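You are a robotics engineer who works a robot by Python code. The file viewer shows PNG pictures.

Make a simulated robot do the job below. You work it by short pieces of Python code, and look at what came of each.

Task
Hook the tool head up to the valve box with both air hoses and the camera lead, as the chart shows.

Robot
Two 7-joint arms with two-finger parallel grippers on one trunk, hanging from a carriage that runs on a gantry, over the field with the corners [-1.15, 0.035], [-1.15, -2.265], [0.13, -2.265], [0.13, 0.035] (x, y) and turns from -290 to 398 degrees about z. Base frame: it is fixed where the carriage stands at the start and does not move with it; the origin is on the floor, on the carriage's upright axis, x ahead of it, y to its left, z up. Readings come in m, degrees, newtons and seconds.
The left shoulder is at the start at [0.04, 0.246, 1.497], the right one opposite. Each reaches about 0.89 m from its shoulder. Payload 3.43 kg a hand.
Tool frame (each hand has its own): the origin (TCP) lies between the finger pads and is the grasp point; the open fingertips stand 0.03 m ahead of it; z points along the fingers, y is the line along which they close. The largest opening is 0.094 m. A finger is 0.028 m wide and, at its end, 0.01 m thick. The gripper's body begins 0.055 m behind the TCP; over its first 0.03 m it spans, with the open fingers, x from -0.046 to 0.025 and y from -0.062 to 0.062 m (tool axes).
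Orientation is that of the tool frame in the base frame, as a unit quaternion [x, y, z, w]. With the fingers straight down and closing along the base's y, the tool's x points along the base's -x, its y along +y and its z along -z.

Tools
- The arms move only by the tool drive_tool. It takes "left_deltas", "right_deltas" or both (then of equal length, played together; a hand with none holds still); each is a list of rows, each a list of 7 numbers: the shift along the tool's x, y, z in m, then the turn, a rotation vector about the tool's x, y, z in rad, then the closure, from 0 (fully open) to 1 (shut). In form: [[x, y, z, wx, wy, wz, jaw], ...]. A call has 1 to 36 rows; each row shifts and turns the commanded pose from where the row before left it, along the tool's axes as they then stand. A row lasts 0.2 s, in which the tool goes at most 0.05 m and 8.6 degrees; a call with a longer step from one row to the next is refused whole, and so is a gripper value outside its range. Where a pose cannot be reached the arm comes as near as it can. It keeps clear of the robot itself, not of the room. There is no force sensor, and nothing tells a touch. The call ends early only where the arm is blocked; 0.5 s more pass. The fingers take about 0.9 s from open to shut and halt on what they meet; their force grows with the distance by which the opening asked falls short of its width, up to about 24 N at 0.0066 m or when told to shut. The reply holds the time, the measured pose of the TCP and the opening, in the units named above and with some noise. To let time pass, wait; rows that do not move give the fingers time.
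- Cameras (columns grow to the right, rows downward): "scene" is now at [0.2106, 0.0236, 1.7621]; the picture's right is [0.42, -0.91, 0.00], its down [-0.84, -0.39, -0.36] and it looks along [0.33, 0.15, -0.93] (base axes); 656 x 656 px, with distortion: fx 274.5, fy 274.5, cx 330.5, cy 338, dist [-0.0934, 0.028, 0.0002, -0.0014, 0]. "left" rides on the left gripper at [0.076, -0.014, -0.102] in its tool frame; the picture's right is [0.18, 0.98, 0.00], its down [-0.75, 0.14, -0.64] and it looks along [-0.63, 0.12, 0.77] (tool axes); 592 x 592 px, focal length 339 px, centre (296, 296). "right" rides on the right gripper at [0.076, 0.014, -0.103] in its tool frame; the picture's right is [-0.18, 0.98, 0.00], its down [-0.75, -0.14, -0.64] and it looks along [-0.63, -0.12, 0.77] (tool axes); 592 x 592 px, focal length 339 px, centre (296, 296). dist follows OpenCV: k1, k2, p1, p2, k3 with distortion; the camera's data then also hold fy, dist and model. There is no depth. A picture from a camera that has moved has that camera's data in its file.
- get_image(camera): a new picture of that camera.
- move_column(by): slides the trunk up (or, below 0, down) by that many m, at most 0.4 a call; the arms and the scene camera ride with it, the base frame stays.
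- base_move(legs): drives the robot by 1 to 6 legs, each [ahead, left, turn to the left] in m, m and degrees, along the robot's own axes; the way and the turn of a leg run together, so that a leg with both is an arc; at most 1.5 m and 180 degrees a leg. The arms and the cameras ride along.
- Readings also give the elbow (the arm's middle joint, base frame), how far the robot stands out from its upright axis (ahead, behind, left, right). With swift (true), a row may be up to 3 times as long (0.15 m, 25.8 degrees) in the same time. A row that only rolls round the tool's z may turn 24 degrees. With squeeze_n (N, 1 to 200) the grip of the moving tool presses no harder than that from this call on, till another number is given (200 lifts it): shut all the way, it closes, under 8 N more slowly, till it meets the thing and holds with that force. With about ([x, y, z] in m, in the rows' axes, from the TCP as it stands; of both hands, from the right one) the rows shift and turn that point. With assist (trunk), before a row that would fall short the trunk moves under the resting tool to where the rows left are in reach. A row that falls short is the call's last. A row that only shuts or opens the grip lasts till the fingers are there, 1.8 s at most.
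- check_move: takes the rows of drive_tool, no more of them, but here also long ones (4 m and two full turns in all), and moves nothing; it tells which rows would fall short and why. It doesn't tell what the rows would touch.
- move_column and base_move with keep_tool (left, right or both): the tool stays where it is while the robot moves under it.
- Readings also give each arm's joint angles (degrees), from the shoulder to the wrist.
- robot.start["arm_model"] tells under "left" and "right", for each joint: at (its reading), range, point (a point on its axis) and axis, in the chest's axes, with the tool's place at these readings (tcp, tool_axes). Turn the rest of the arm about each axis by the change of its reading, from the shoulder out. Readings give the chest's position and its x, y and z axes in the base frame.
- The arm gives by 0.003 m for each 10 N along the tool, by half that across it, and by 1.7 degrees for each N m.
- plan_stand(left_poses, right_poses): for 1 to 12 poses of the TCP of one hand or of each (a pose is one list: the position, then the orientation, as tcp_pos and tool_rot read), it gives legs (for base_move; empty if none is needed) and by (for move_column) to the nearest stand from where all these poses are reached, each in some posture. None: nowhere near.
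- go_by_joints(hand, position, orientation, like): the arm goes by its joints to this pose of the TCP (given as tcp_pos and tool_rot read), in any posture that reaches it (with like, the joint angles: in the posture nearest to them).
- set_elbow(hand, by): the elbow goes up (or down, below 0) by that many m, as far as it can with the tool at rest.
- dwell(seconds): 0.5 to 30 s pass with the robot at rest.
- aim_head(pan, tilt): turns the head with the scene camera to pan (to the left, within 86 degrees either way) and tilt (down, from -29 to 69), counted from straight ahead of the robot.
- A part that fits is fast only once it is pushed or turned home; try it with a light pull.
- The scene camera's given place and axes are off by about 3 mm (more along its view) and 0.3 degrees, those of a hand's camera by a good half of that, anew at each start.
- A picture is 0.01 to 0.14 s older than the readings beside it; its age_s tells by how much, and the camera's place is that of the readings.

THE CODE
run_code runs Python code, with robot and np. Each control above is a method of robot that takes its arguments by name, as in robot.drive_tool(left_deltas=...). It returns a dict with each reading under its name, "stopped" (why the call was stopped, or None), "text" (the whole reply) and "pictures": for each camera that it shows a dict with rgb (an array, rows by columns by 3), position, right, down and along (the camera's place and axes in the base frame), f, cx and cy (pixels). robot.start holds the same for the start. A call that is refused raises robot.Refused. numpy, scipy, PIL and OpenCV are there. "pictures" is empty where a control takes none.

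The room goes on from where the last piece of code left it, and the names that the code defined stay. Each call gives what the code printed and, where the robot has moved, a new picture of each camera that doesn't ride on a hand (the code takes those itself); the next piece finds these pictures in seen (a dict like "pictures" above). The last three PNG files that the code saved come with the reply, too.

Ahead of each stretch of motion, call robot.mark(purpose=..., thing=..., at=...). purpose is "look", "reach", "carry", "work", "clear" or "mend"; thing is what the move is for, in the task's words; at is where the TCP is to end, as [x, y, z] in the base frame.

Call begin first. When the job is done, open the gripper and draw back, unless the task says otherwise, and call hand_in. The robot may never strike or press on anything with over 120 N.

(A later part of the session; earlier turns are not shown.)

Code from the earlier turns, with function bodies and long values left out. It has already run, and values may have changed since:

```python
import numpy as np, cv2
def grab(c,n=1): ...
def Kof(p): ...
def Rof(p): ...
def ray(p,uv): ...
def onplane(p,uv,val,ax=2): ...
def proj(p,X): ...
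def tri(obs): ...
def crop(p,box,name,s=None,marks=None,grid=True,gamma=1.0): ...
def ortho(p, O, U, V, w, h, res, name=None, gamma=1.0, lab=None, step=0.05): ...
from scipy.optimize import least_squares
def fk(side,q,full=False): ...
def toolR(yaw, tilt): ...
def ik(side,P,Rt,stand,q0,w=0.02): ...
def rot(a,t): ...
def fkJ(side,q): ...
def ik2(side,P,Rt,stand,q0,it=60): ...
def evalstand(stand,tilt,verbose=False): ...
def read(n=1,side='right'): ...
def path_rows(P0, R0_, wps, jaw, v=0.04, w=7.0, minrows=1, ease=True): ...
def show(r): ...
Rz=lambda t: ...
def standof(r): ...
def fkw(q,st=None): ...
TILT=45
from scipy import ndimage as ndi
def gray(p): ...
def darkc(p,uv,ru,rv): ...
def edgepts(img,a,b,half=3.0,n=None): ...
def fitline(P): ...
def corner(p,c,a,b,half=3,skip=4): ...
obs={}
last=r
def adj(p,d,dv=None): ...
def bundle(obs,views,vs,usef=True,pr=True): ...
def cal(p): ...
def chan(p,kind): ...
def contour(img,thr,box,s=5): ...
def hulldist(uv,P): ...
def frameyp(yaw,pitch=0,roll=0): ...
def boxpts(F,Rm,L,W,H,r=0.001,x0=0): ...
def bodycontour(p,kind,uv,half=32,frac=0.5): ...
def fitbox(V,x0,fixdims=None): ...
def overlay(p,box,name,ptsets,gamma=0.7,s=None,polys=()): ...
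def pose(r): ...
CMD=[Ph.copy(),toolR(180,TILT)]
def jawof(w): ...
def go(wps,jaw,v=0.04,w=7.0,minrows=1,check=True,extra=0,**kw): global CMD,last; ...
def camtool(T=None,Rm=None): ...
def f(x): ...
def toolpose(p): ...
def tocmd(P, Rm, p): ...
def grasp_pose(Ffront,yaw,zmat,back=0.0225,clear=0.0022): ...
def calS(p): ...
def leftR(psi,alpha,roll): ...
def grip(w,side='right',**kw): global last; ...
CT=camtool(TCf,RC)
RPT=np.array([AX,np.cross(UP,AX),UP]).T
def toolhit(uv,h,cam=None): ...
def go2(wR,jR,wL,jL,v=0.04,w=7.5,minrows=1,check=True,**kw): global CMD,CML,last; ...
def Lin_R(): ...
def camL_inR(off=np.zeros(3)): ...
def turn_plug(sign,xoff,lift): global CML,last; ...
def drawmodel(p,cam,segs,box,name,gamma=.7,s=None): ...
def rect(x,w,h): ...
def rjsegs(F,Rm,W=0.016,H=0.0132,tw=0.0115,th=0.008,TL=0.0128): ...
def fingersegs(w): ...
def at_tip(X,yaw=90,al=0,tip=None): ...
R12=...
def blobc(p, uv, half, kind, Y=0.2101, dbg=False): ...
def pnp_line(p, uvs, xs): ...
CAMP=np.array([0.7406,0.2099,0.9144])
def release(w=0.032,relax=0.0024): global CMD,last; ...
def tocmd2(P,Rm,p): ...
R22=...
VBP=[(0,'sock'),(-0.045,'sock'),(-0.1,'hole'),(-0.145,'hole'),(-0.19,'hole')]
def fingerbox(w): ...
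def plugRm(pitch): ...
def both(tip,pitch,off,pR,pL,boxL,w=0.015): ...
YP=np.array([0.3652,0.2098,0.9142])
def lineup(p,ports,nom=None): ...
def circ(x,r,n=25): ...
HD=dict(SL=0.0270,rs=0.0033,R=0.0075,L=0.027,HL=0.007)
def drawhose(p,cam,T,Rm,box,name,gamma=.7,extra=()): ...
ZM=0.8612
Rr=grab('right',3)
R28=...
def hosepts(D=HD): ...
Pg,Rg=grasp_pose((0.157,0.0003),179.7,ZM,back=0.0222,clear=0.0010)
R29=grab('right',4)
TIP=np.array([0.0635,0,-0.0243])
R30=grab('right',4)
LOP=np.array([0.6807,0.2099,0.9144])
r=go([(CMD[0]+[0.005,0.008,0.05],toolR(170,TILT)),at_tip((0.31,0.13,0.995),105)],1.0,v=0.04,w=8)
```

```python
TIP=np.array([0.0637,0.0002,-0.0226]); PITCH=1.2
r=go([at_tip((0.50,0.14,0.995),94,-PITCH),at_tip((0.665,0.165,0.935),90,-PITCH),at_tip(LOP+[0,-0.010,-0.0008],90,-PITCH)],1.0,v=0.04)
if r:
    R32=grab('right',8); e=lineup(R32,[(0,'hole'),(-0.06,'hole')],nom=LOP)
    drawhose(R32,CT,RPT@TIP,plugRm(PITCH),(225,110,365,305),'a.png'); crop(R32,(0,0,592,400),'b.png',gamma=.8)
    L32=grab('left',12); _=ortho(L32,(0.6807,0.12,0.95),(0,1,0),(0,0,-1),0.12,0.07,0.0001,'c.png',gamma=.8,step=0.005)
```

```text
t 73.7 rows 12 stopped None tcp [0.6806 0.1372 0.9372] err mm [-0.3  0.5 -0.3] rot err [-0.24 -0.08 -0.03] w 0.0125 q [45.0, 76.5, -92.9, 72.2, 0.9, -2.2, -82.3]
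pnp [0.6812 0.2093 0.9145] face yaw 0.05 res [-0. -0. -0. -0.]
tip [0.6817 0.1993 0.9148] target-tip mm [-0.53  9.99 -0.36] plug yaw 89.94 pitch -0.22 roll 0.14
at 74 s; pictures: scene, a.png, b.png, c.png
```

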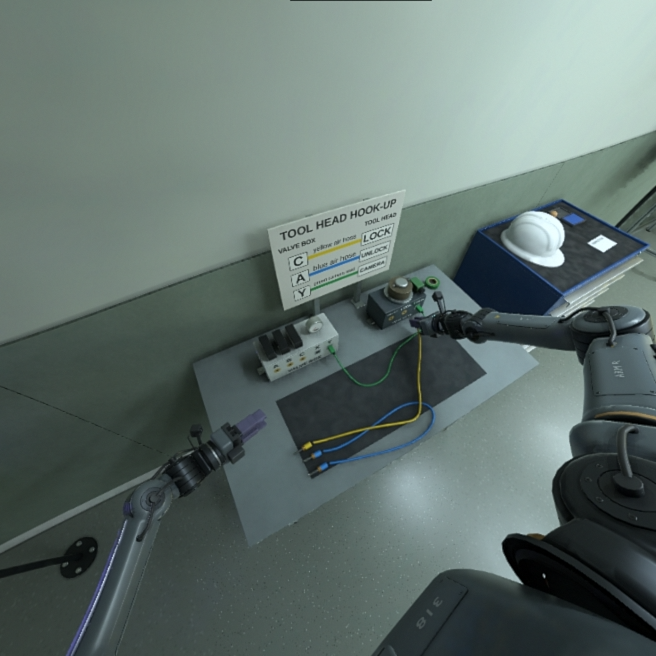

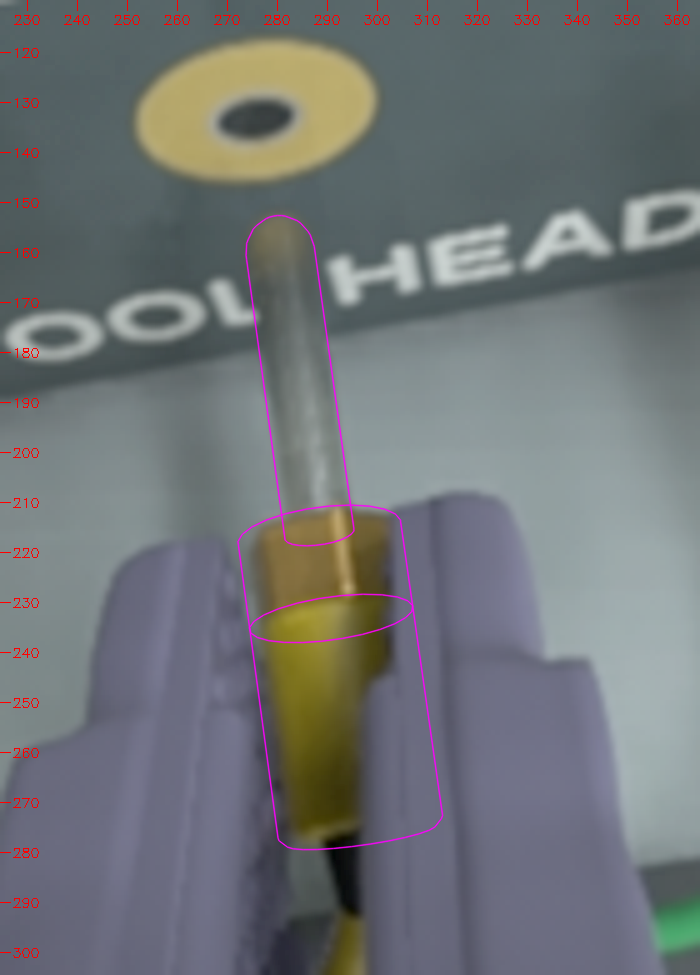

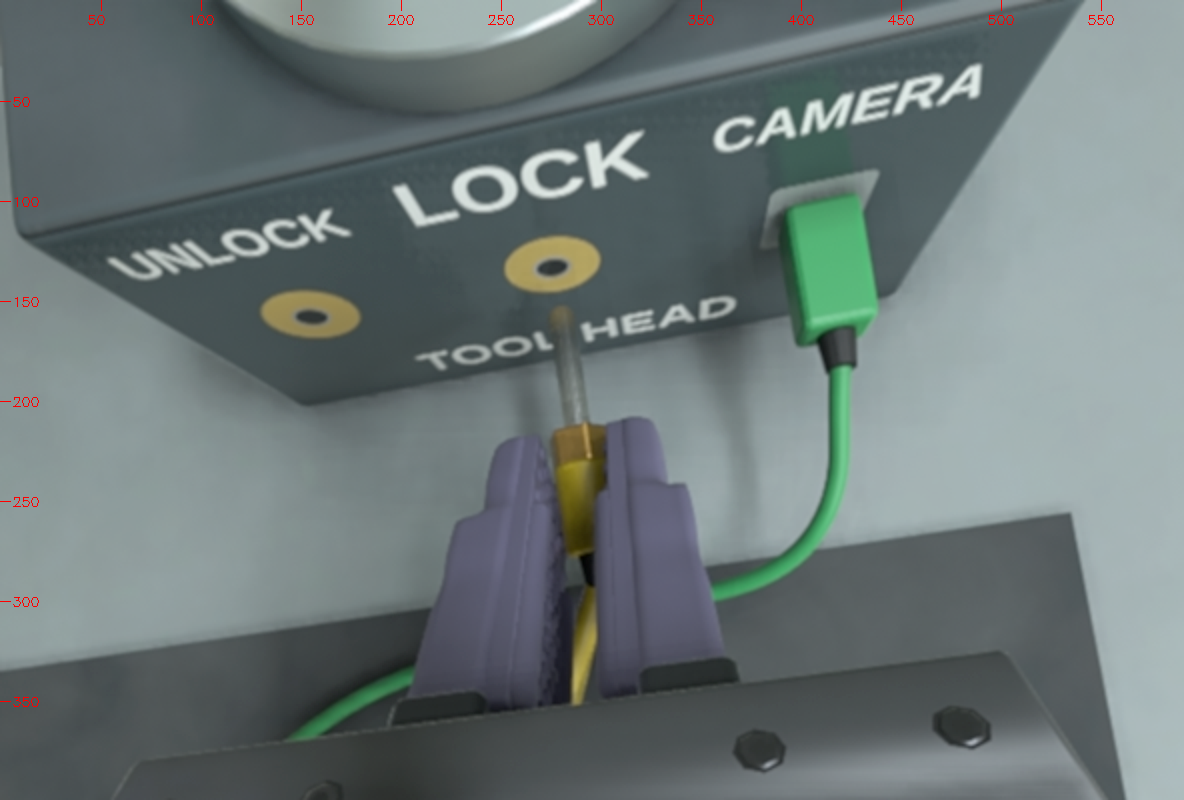

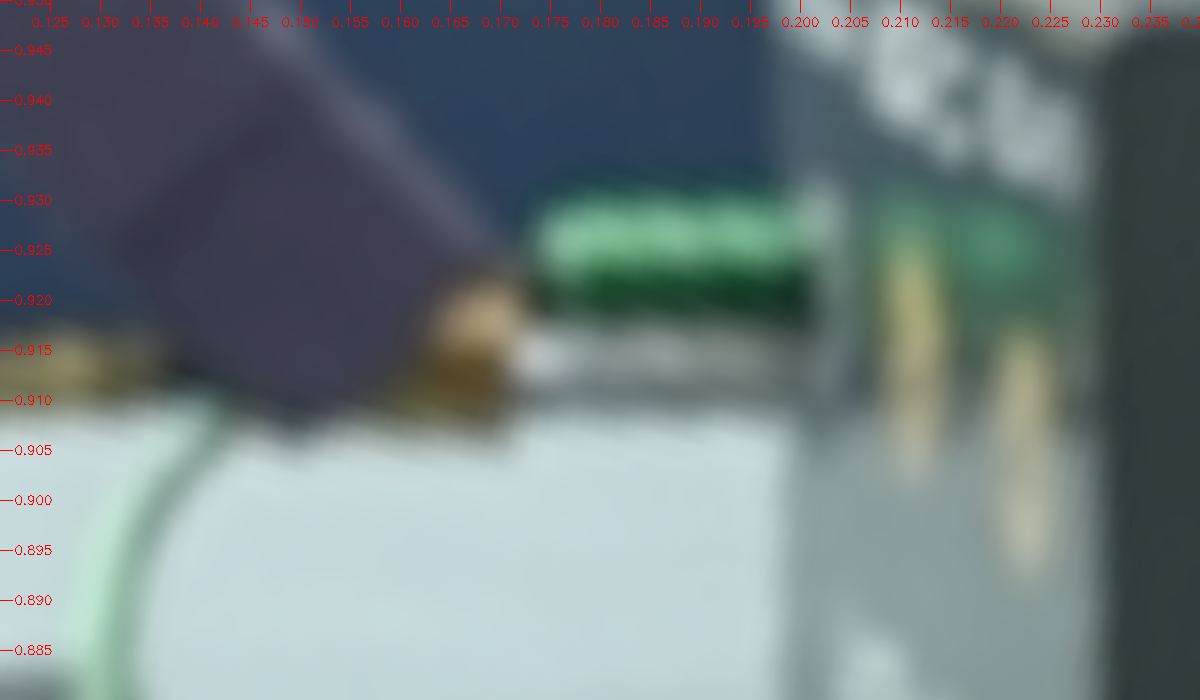

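```python
TIP=np.array([0.0636,0.0002,-0.0236]); PITCH=0.4
e=lineup(R32,[(0,'hole'),(-0.06,'hole')],nom=LOP)
Tn=CMD[0]+CMD[1]@RPT@TIP; FACE=Tn+e   # commanded tip place at the port's mouth
robot.mark(purpose='work',thing='yellow air hose into LOCK',at=list(map(float,at_tip(FACE+[0,0.03,0],90,-PITCH)[0])))
r=go([at_tip(FACE+[0,-0.004,0],90,-PITCH),at_tip(FACE+[0,0.008,0],90,-PITCH)],1.0,v=0.006)
def depth(p,ports,nom,name=None):
    e=lineup(p,ports,nom=nom); print('cmd depth mm',round(((CMD[0]+CMD[1]@RPT@TIP)[1]-FACE[1])*1000,1),'lean',last['chest axes'][2][1])
    if name: drawhose(p,CT,RPT@TIP,plugRm(PITCH),(225,130,365,305),name)
    return e
R33=grab('right',6); crop(R33,(0,0,592,400),'b.png',gamma=.8); drawhose(R33,CT,RPT@TIP,plugRm(PITCH),(225,130,365,305),'a.png')
```

```text
pnp [0.6812 0.2093 0.9145] face yaw 0.05 res [-0. -0. -0. -0.]
tip [0.6817 0.1992 0.9138] target-tip mm [-0.53 10.11  0.64] plug yaw 89.94 pitch -1.02 roll 0.14
t 75.7 rows 5 stopped None tcp [0.6807 0.1553 0.9382] err mm [0.3 0.8 0.9] rot err [ 0.01 -0.11  0.04] w 0.0125 q [45.5, 74.2, -92.2, 68.7, 0.8, -1.3, -82.5]
at 76 s; pictures: scene, b.png, a.png
```

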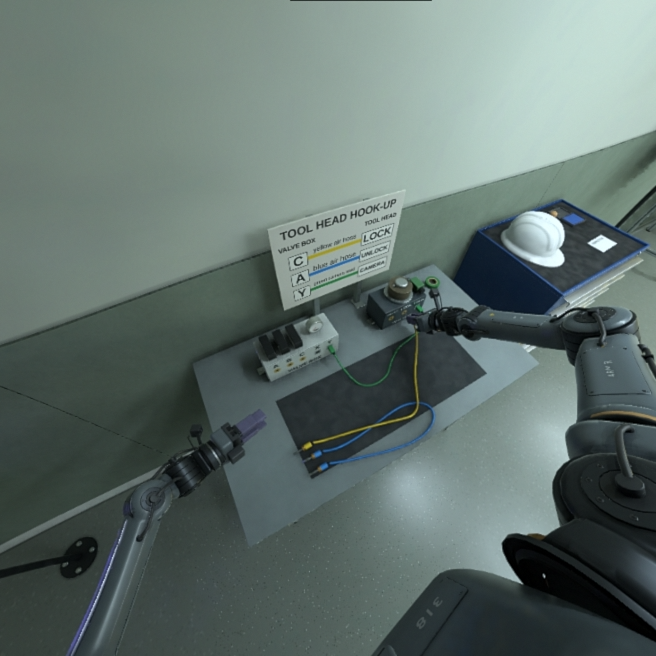

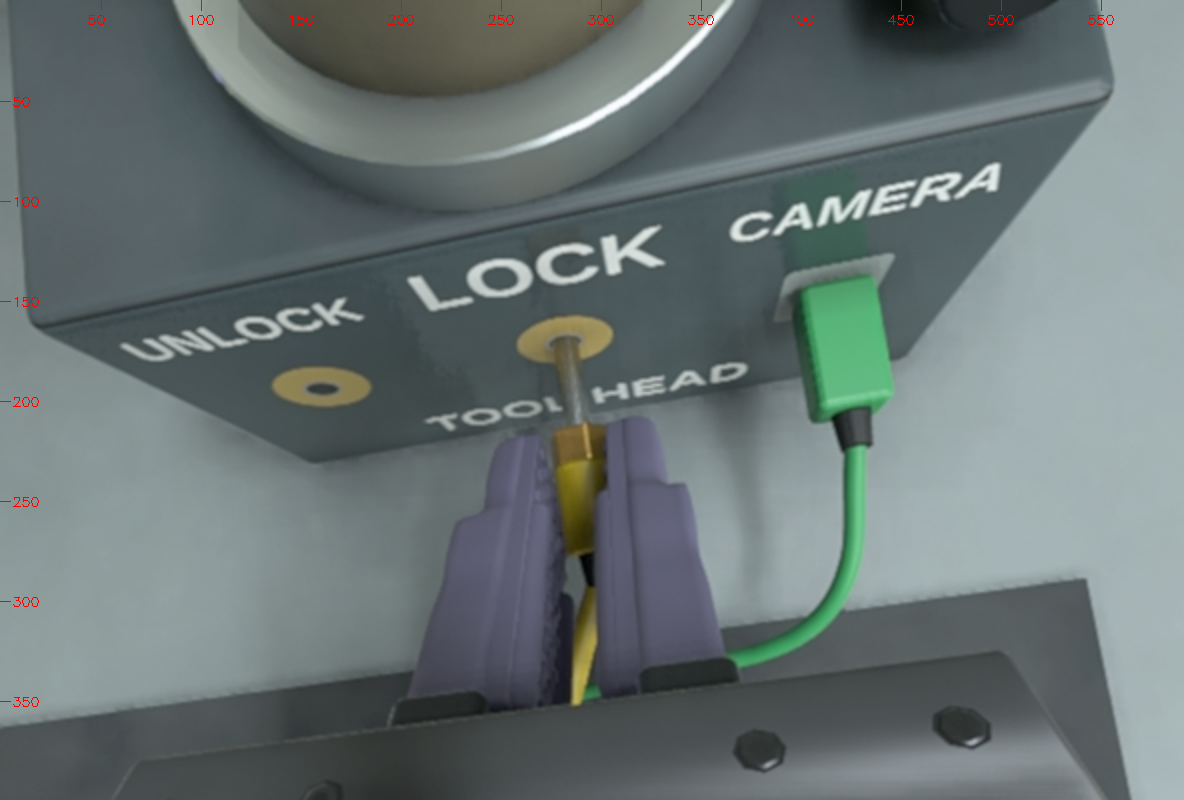

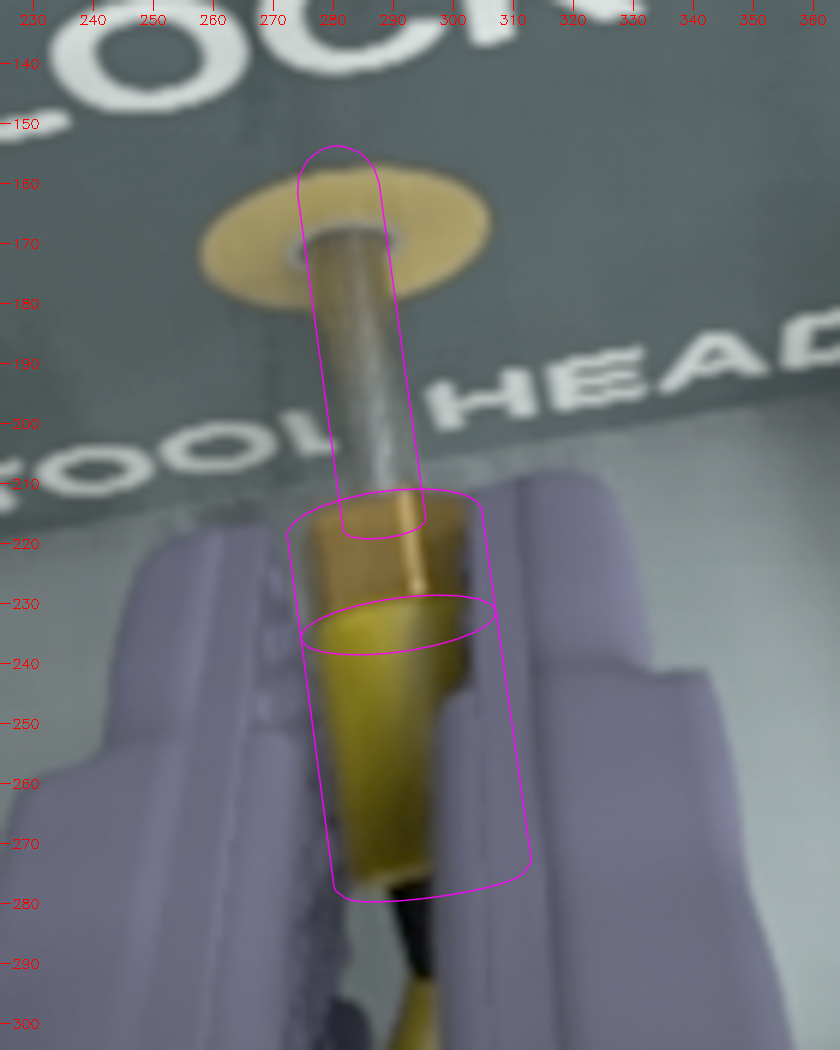

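```python
def shifted(p,t): q=cal(p); q['position']=q['position']+t; return q
xr=pnp_line(R12,[obs[k]['R12'] for k in ['CA','LO','UN']],[0,-0.06,-0.12]); REF={'T':(shifted(R12,CAMP-xr[:3]),(0.594,0.766),(0.936,0.953))}
q=cal(R22); xr=pnp_line(R22,[blobc(R22,proj(q,YP+[dx,0,0])[0],0.016,k) for dx,k in VBP],[d for d,k in VBP]); REF['V']=(shifted(R22,YP-xr[:3]),(0.16,0.375),(0.931,0.954))
def facefit(p,key):
    ref,(xa,xb),(za,zb)=REF[key]; Yf=CAMP[1] if key=='T' else YP[1]
    xs,zs=np.meshgrid(np.arange(xa,xb,0.0005),np.arange(za,zb,0.0005)); X=np.c_[xs.ravel(),np.full(xs.size,Yf),zs.ravel()]
    q=cal(p); u0=proj(q,X); ur=proj(ref,X)
    ok=(u0[:,0]>8)&(u0[:,0]<584)&(u0[:,1]>8)&(u0[:,1]<320)&(ur.min(1)>4)&~((u0[:,0]>215)&(u0[:,0]<365)&(u0[:,1]>200)); X=X[ok];ur=ur[ok]
    t=np.zeros(3)
    for sg in (2.5,1.0):
        hp=lambda g:ndi.gaussian_filter(g,sg)-ndi.gaussian_filter(g,10)
        a=ndi.map_coordinates(hp(gray(ref)),ur[:,::-1].T,order=1); G=hp(gray(p)); a=(a-a.mean())/a.std(); Rm=Rof(q)
        def f(t):
            c=(X-q['position']-t*1e-3)@Rm; b=ndi.map_coordinates(G,[296+339*c[:,1]/c[:,2],296+339*c[:,0]/c[:,2]],order=1); return (b-b.mean())/b.std()-a
        s=least_squares(f,t+1e-3,diff_step=None,jac=lambda t:np.array([(f(t+d)-f(t-d))/0.1 for d in np.eye(3)*0.05]).T); t=s.x
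    return t*1e-3,np.std(s.fun)
def depth(p,key,nom,name=None):
    t,res=facefit(p,key); Pn,Rn=toolpose(p); T=Pn+t+Rn@RPT@TIP
    print('tip-port mm',((T-nom)*1000).round(2),'fit',round(res,2),'| cmd depth mm',round(((CMD[0]+CMD[1]@RPT@TIP)[1]-FACE[1])*1000,1),'lean',last['chest axes'][2][1])
    if name: drawhose(p,CT,RPT@TIP,plugRm(PITCH),(225,130,365,305),name)
    return nom-T
LOP=CAMP+[-0.06,0,0]
depth(R32,'T',LOP); depth(R33,'T',LOP)
r=go([at_tip(FACE+[0,0.030,0],90,-PITCH)],1.0,v=0.006,extra=1)
R34=grab('right',6); e=depth(R34,'T',LOP,'a.png')
```

```text
pnp [0.7406 0.2098 0.9144] face yaw -0.0 res [-0.01  0.    0.02 -0.   -0.01  0.  ]
pnp [0.3656 0.2097 0.9138] face yaw 0.16 res [-0.09  0.04  0.06 -0.03  0.07 -0.01  0.05 -0.03 -0.11  0.03]
tip-port mm [  0.58 -10.08  -0.78] fit 0.14 | cmd depth mm 8.0 lean 0.0001
tip-port mm [0.16 7.8  0.07] fit 0.14 | cmd depth mm 8.0 lean 0.0001
t 77.3 rows 7 stopped None tcp [0.681  0.1642 0.9365] err mm [  0.6 -12.3  -0.8] rot err [-1.01 -0.08  0.41] w 0.0128 q [46.9, 72.3, -91.6, 65.6, -2.1, 0.4, -83.0]
tip-port mm [ 0.1  17.05 -2.11] fit 0.2 | cmd depth mm 30.0 lean 0.0023
at 77 s; pictures: scene, a.png
```

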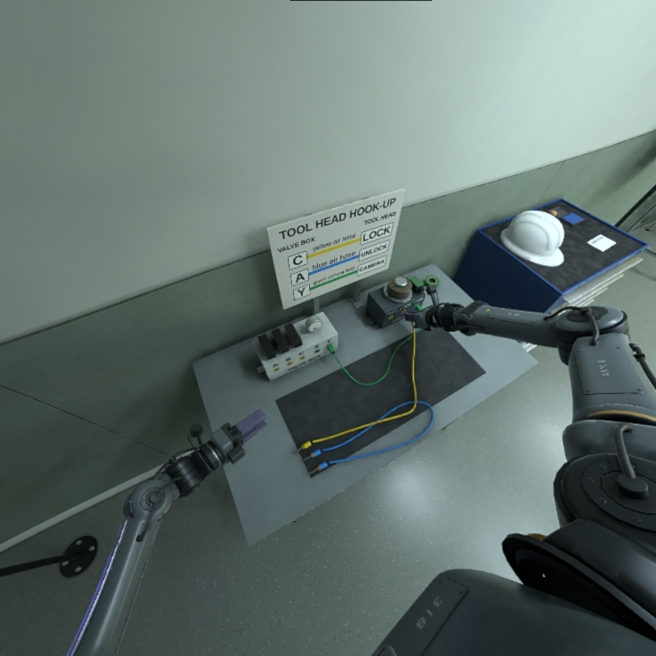

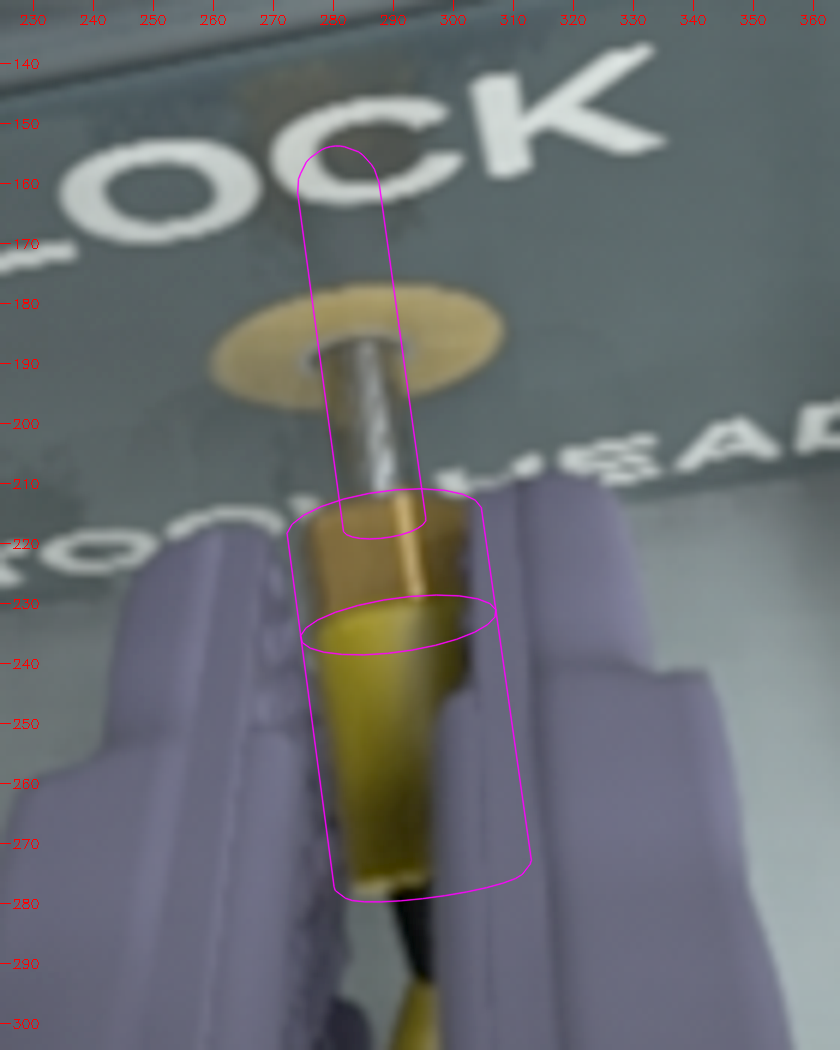

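```python
r=go([at_tip(FACE+[0,0.0138,0],90,-PITCH)],1.0,v=0.006,extra=1)
R35=grab('right',6); e=depth(R35,'T',LOP,'a.png')
```

```text
t 78.6 rows 6 stopped None tcp [0.6812 0.1638 0.9383] err mm [0.8 3.5 1. ] rot err [-0.06 -0.12 -0.14] w 0.0126 q [45.8, 73.0, -91.5, 67.0, -0.2, -0.9, -82.7]
tip-port mm [-0.24 17.   -0.33] fit 0.19 | cmd depth mm 13.8 lean -0.0007
at 79 s; pictures: scene, a.png
```

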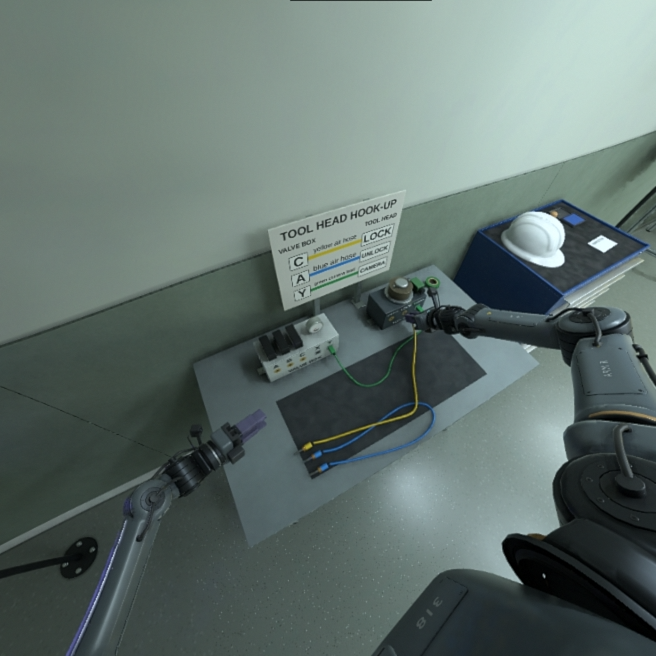

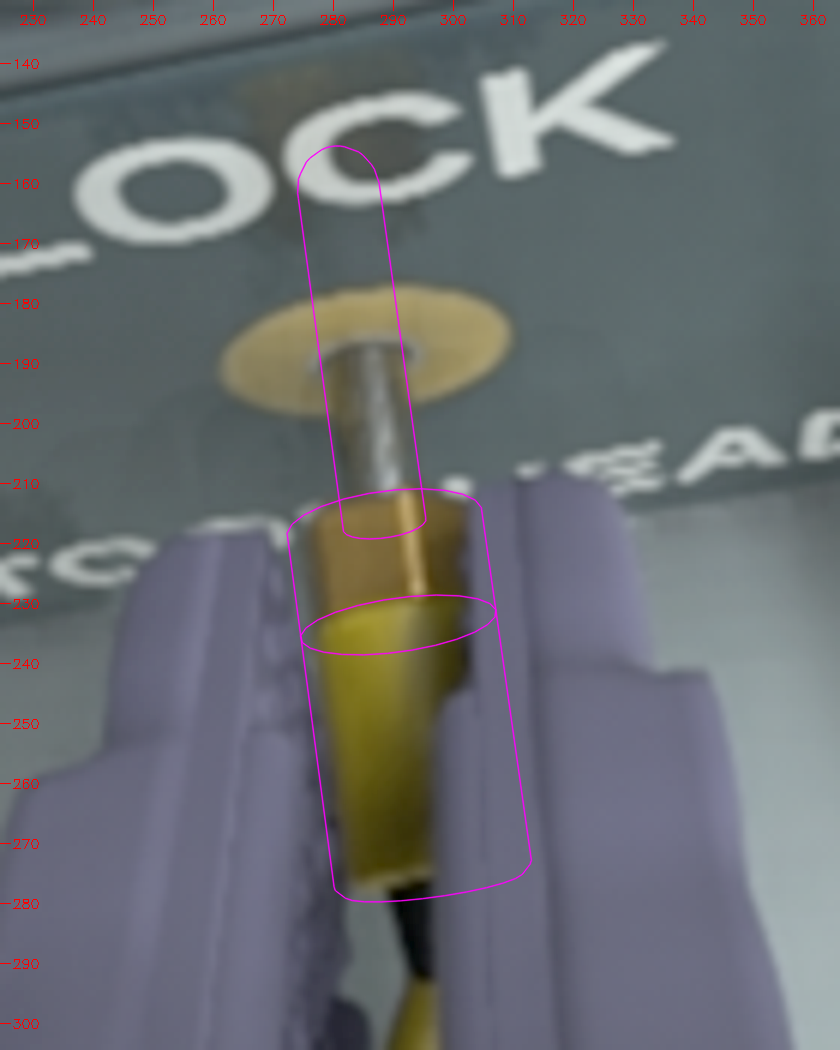

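```python
robot.mark(purpose='clear',thing='yellow hose end in LOCK',at=list(map(float,CMD[0]+[0,-0.035,0.04])))
release(0.028,0.003)
Rr=grab('right',4); crop(Rr,(200,130,380,310),'a.png',gamma=.7)
S=grab('scene',10); _=ortho(calS(S),(0.05,0.25,0.868),(1,0,0),(0,-1,0),0.78,0.46,0.0006,'b.png',gamma=.7)
_=ortho(calS(S),(0.09,0.0,0.869),(1,0,0),(0,-1,0),0.2,0.14,0.0002,'c.png',gamma=.7,step=0.01)
```

```text
released 0.0279 None
at 79 s; pictures: scene, a.png, b.png, c.png
```

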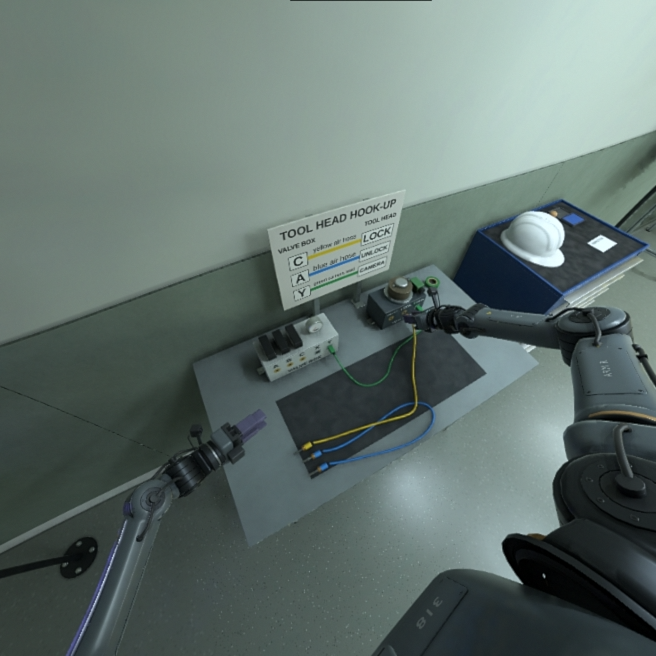

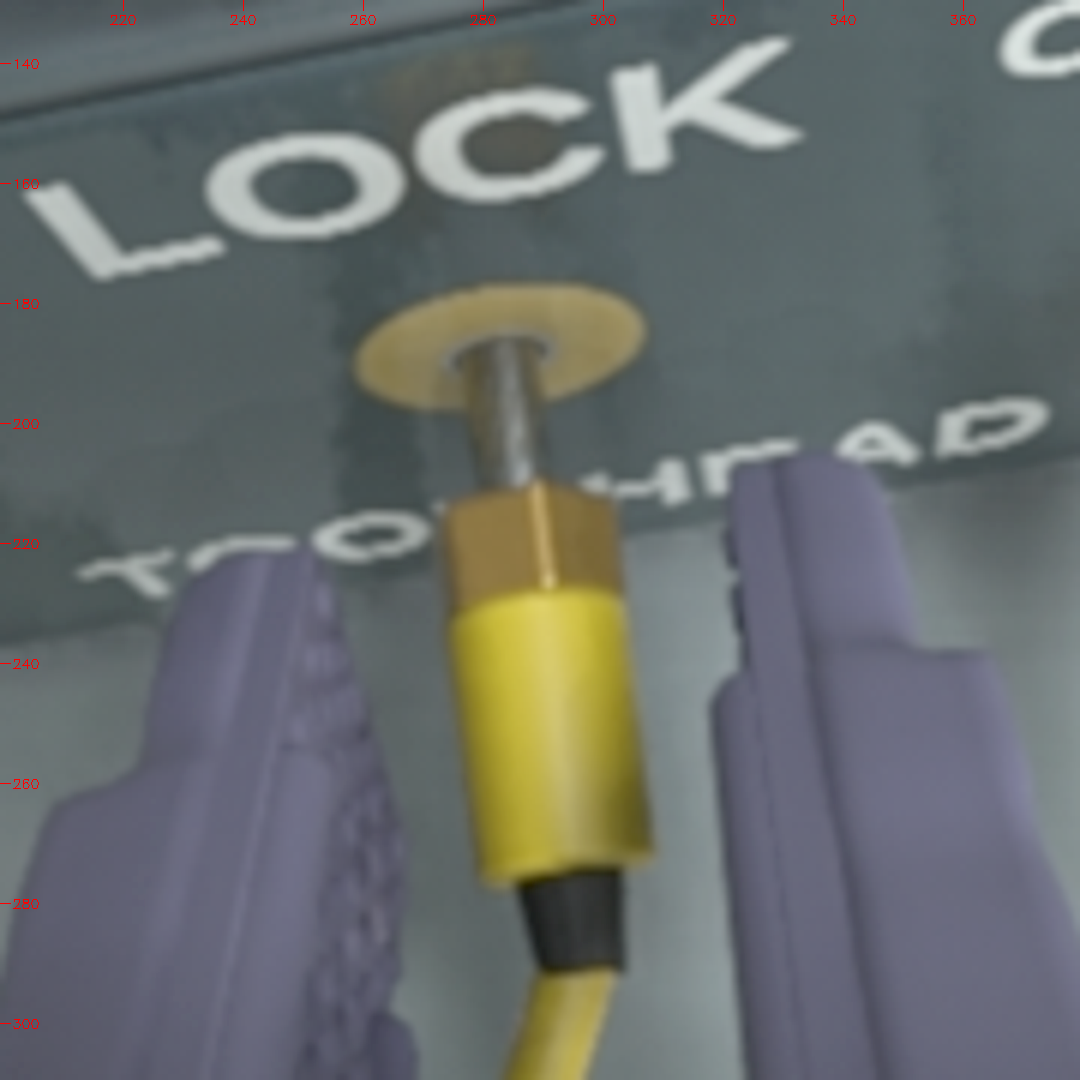

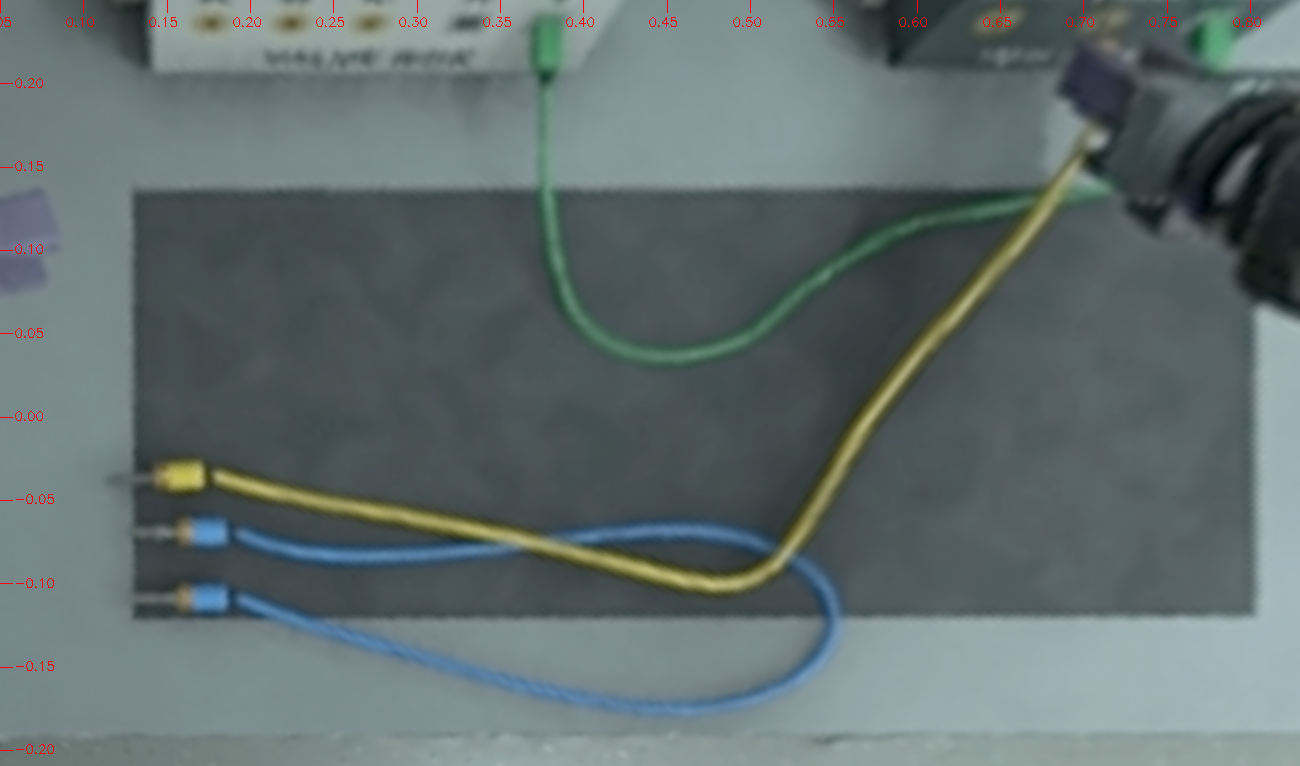

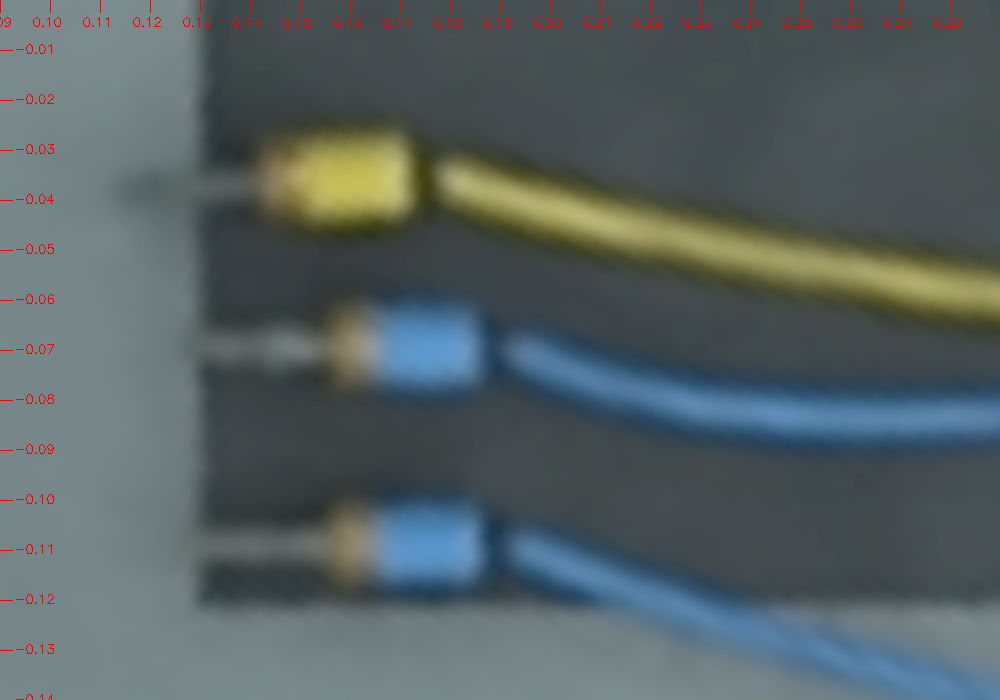

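```python
Pg,Rg=grasp_pose((0.1425,-0.0365),184,ZM,back=0.0222,clear=0.001)
robot.mark(purpose='reach',thing='yellow air hose, end for the valve box',at=list(map(float,Pg)))
r=go([(CMD[0]+[0,-0.025,0.04],CMD[1]),(np.array([0.50,0.06,1.0]),toolR(118,TILT)),(np.array([0.28,-0.02,0.97]),toolR(168,TILT)),(Pg+[0.006,0,0.032],Rg)],jawof(0.025),w=8)
if r:
    R36=grab('right',8); print(toolpose(R36)[0]-CMD[0])
    _=ortho(cal(R36),(0.10,-0.015,0.8692),(1,0,0),(0,-1,0),0.1,0.08,0.0001,'b.png',gamma=.6,step=0.005)
    crop(R36,(225,135,365,305),'a.png',gamma=.7)
```

```text
t 83.1 rows 17 stopped None tcp [ 0.1828 -0.0353  0.9254] err mm [ 0.9 -1.1  0.1] rot err [-0.14  0.07  0.15] w 0.0246 q [53.4, 52.0, -97.1, 98.6, -25.4, 7.5, -140.1]
[0.0002 0.0006 0.0013]
at 83 s; pictures: scene, b.png, a.png
```

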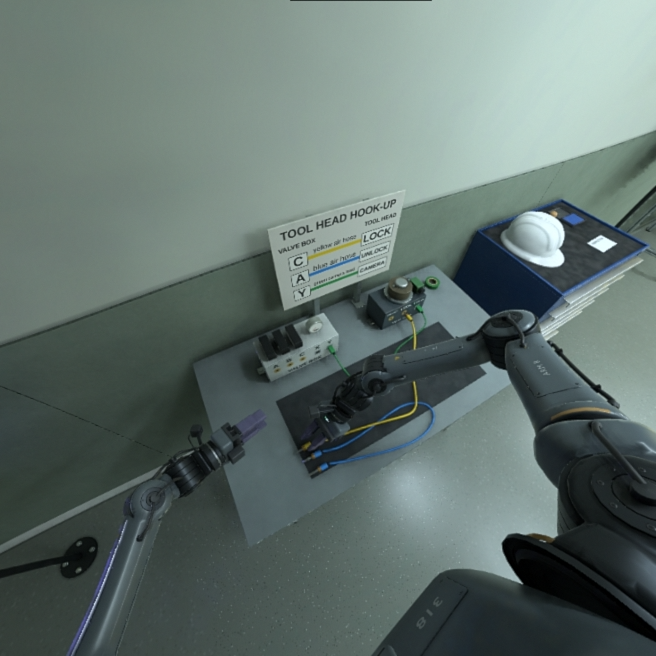

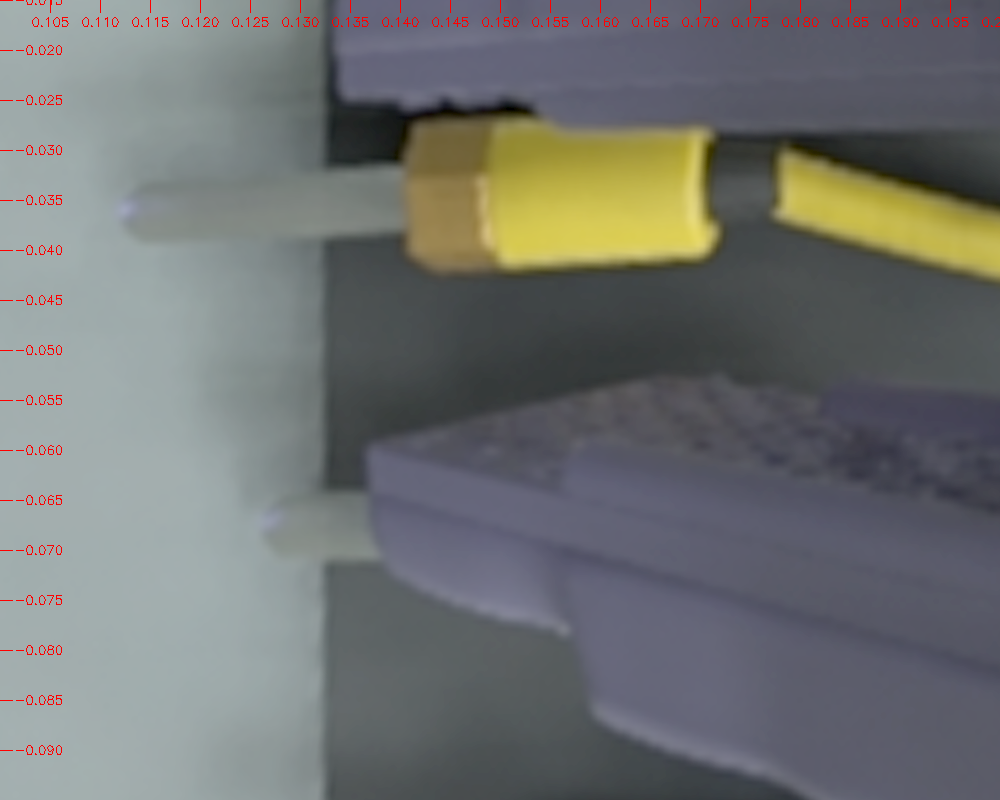

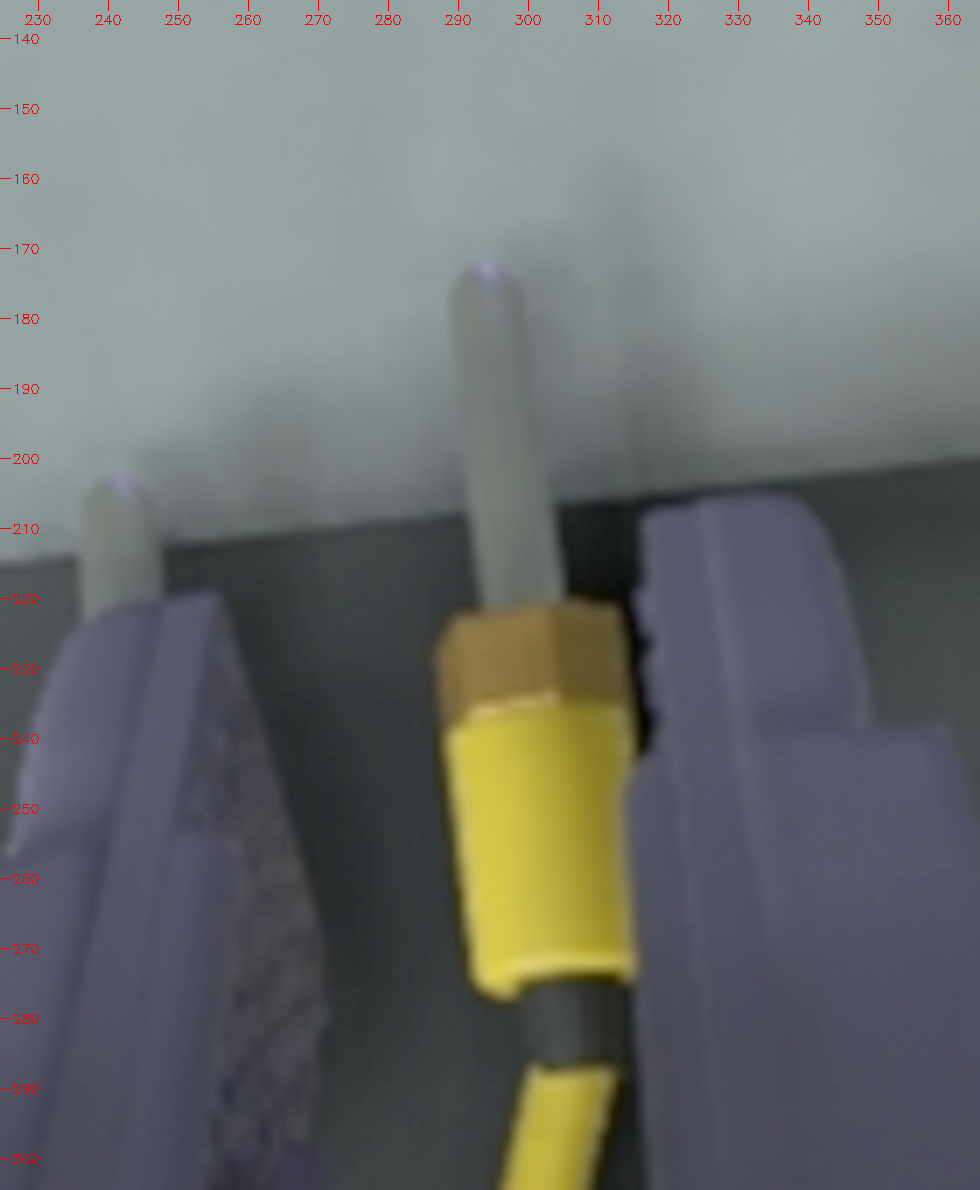

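```python
Pg,Rg=grasp_pose((0.142,-0.0348),182.8,ZM,back=0.0215,clear=0.0010)
r=go([tocmd2(Pg,Rg,R36)],jawof(0.025),v=0.016,minrows=3)
R37=grab('right',4); print(toolpose(R37)[0]-Pg)
TIP=np.array([0.0628,0,-0.0243]); PITCH=0
drawhose(R37,CT,RPT@TIP,plugRm(0),(205,135,365,305),'a.png')
```

```text
t 84.3 rows 4 stopped None tcp [ 0.1744 -0.0334  0.8942] err mm [-0.2  0.4  1.8] rot err [-0.06 -0.18 -0.12] w 0.0247 q [50.4, 48.5, -97.5, 93.5, -22.1, 7.1, -141.3]
[-0.0003  0.0005  0.002 ]
at 84 s; pictures: scene, a.png
```

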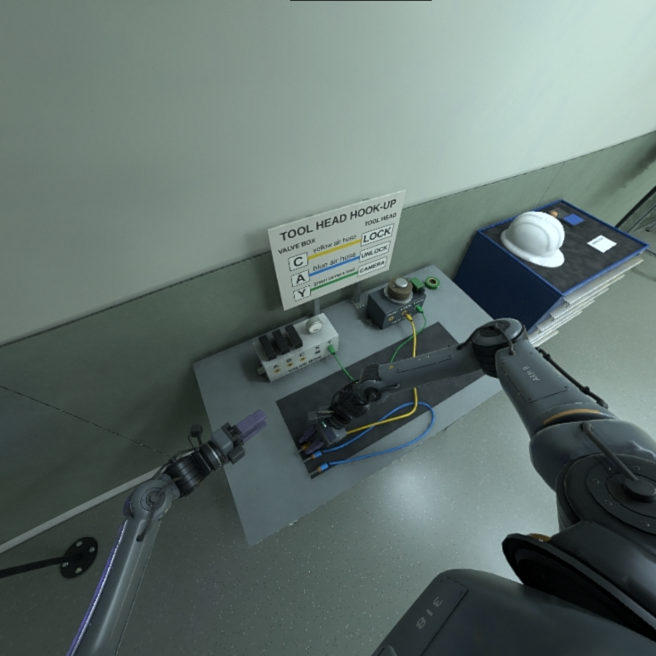

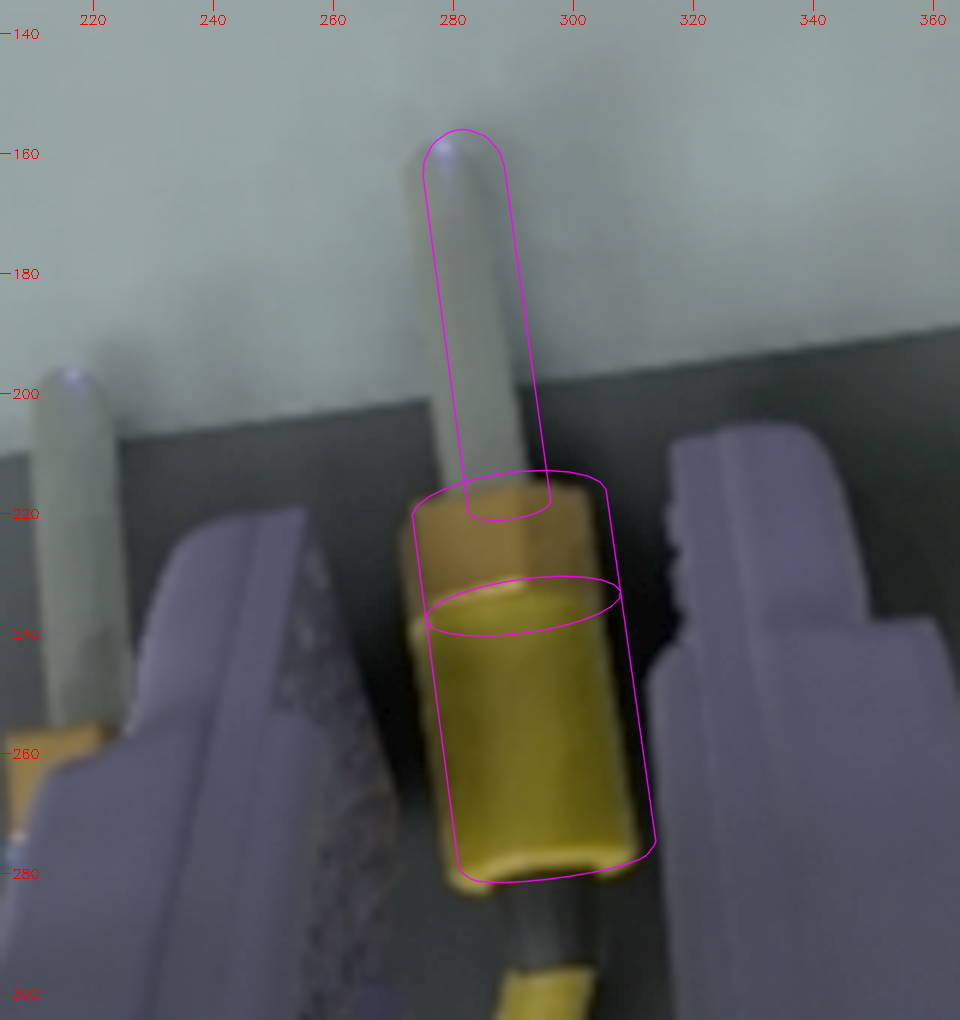

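```python
r=grip(None)
CP=YP+[-0.1,0,0]
TIP=np.array([0.0622,0.0002,-0.0240]); PITCH=0.3
robot.mark(purpose='carry',thing='yellow air hose to port C of the valve box',at=list(map(float,at_tip(CP+[0,0.017,0])[0])))
r=go([(CMD[0]+[0.008,0.015,0.07],toolR(168,TILT)),(np.array([0.215,0.07,1.06]),toolR(115,TILT)),at_tip((0.255,0.175,0.96),92),at_tip(CP+[0,-0.011,-0.001],90,-PITCH)],1.0,v=0.04,w=8)
if r:
    R38=grab('right',8); e=lineup(R38,[(0,'hole'),(-0.045,'hole'),(-0.09,'hole'),(0.055,'sock')],nom=CP)
    drawhose(R38,CT,RPT@TIP,plugRm(PITCH),(225,110,365,305),'a.png'); 
    L38=grab('left',12); crop(L38,(200,0,400,150),'b.png',gamma=.9);  _=ortho(L38,(CP[0],0.13,0.95),(0,1,0),(0,0,-1),0.10,0.07,0.0001,'c.png',gamma=.8,step=0.005)
```

```text
t 85.1 stopped None wR 0.0129 wL 0.0298 R [0.1741, -0.0341, 0.8923] L [0.0581, 0.0457, 1.0034]
t 88.6 rows 15 stopped None tcp [0.2655 0.1377 0.9387] err mm [0.1 1.  1.2] rot err [0.35 0.21 0.35] w 0.0128 q [49.5, 46.8, -90.2, 95.9, -8.2, -55.3, -77.0]
pnp [0.2663 0.2104 0.9143] face yaw -0.13 res [ 0.    0.05  0.05  0.06 -0.04 -0.06 -0.02 -0.04]
tip [0.2674 0.1994 0.9149] target-tip mm [-1.07 11.03 -0.65] plug yaw 90.01 pitch 0.31 roll -0.04
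at 89 s; pictures: scene, a.png, b.png, c.png
```

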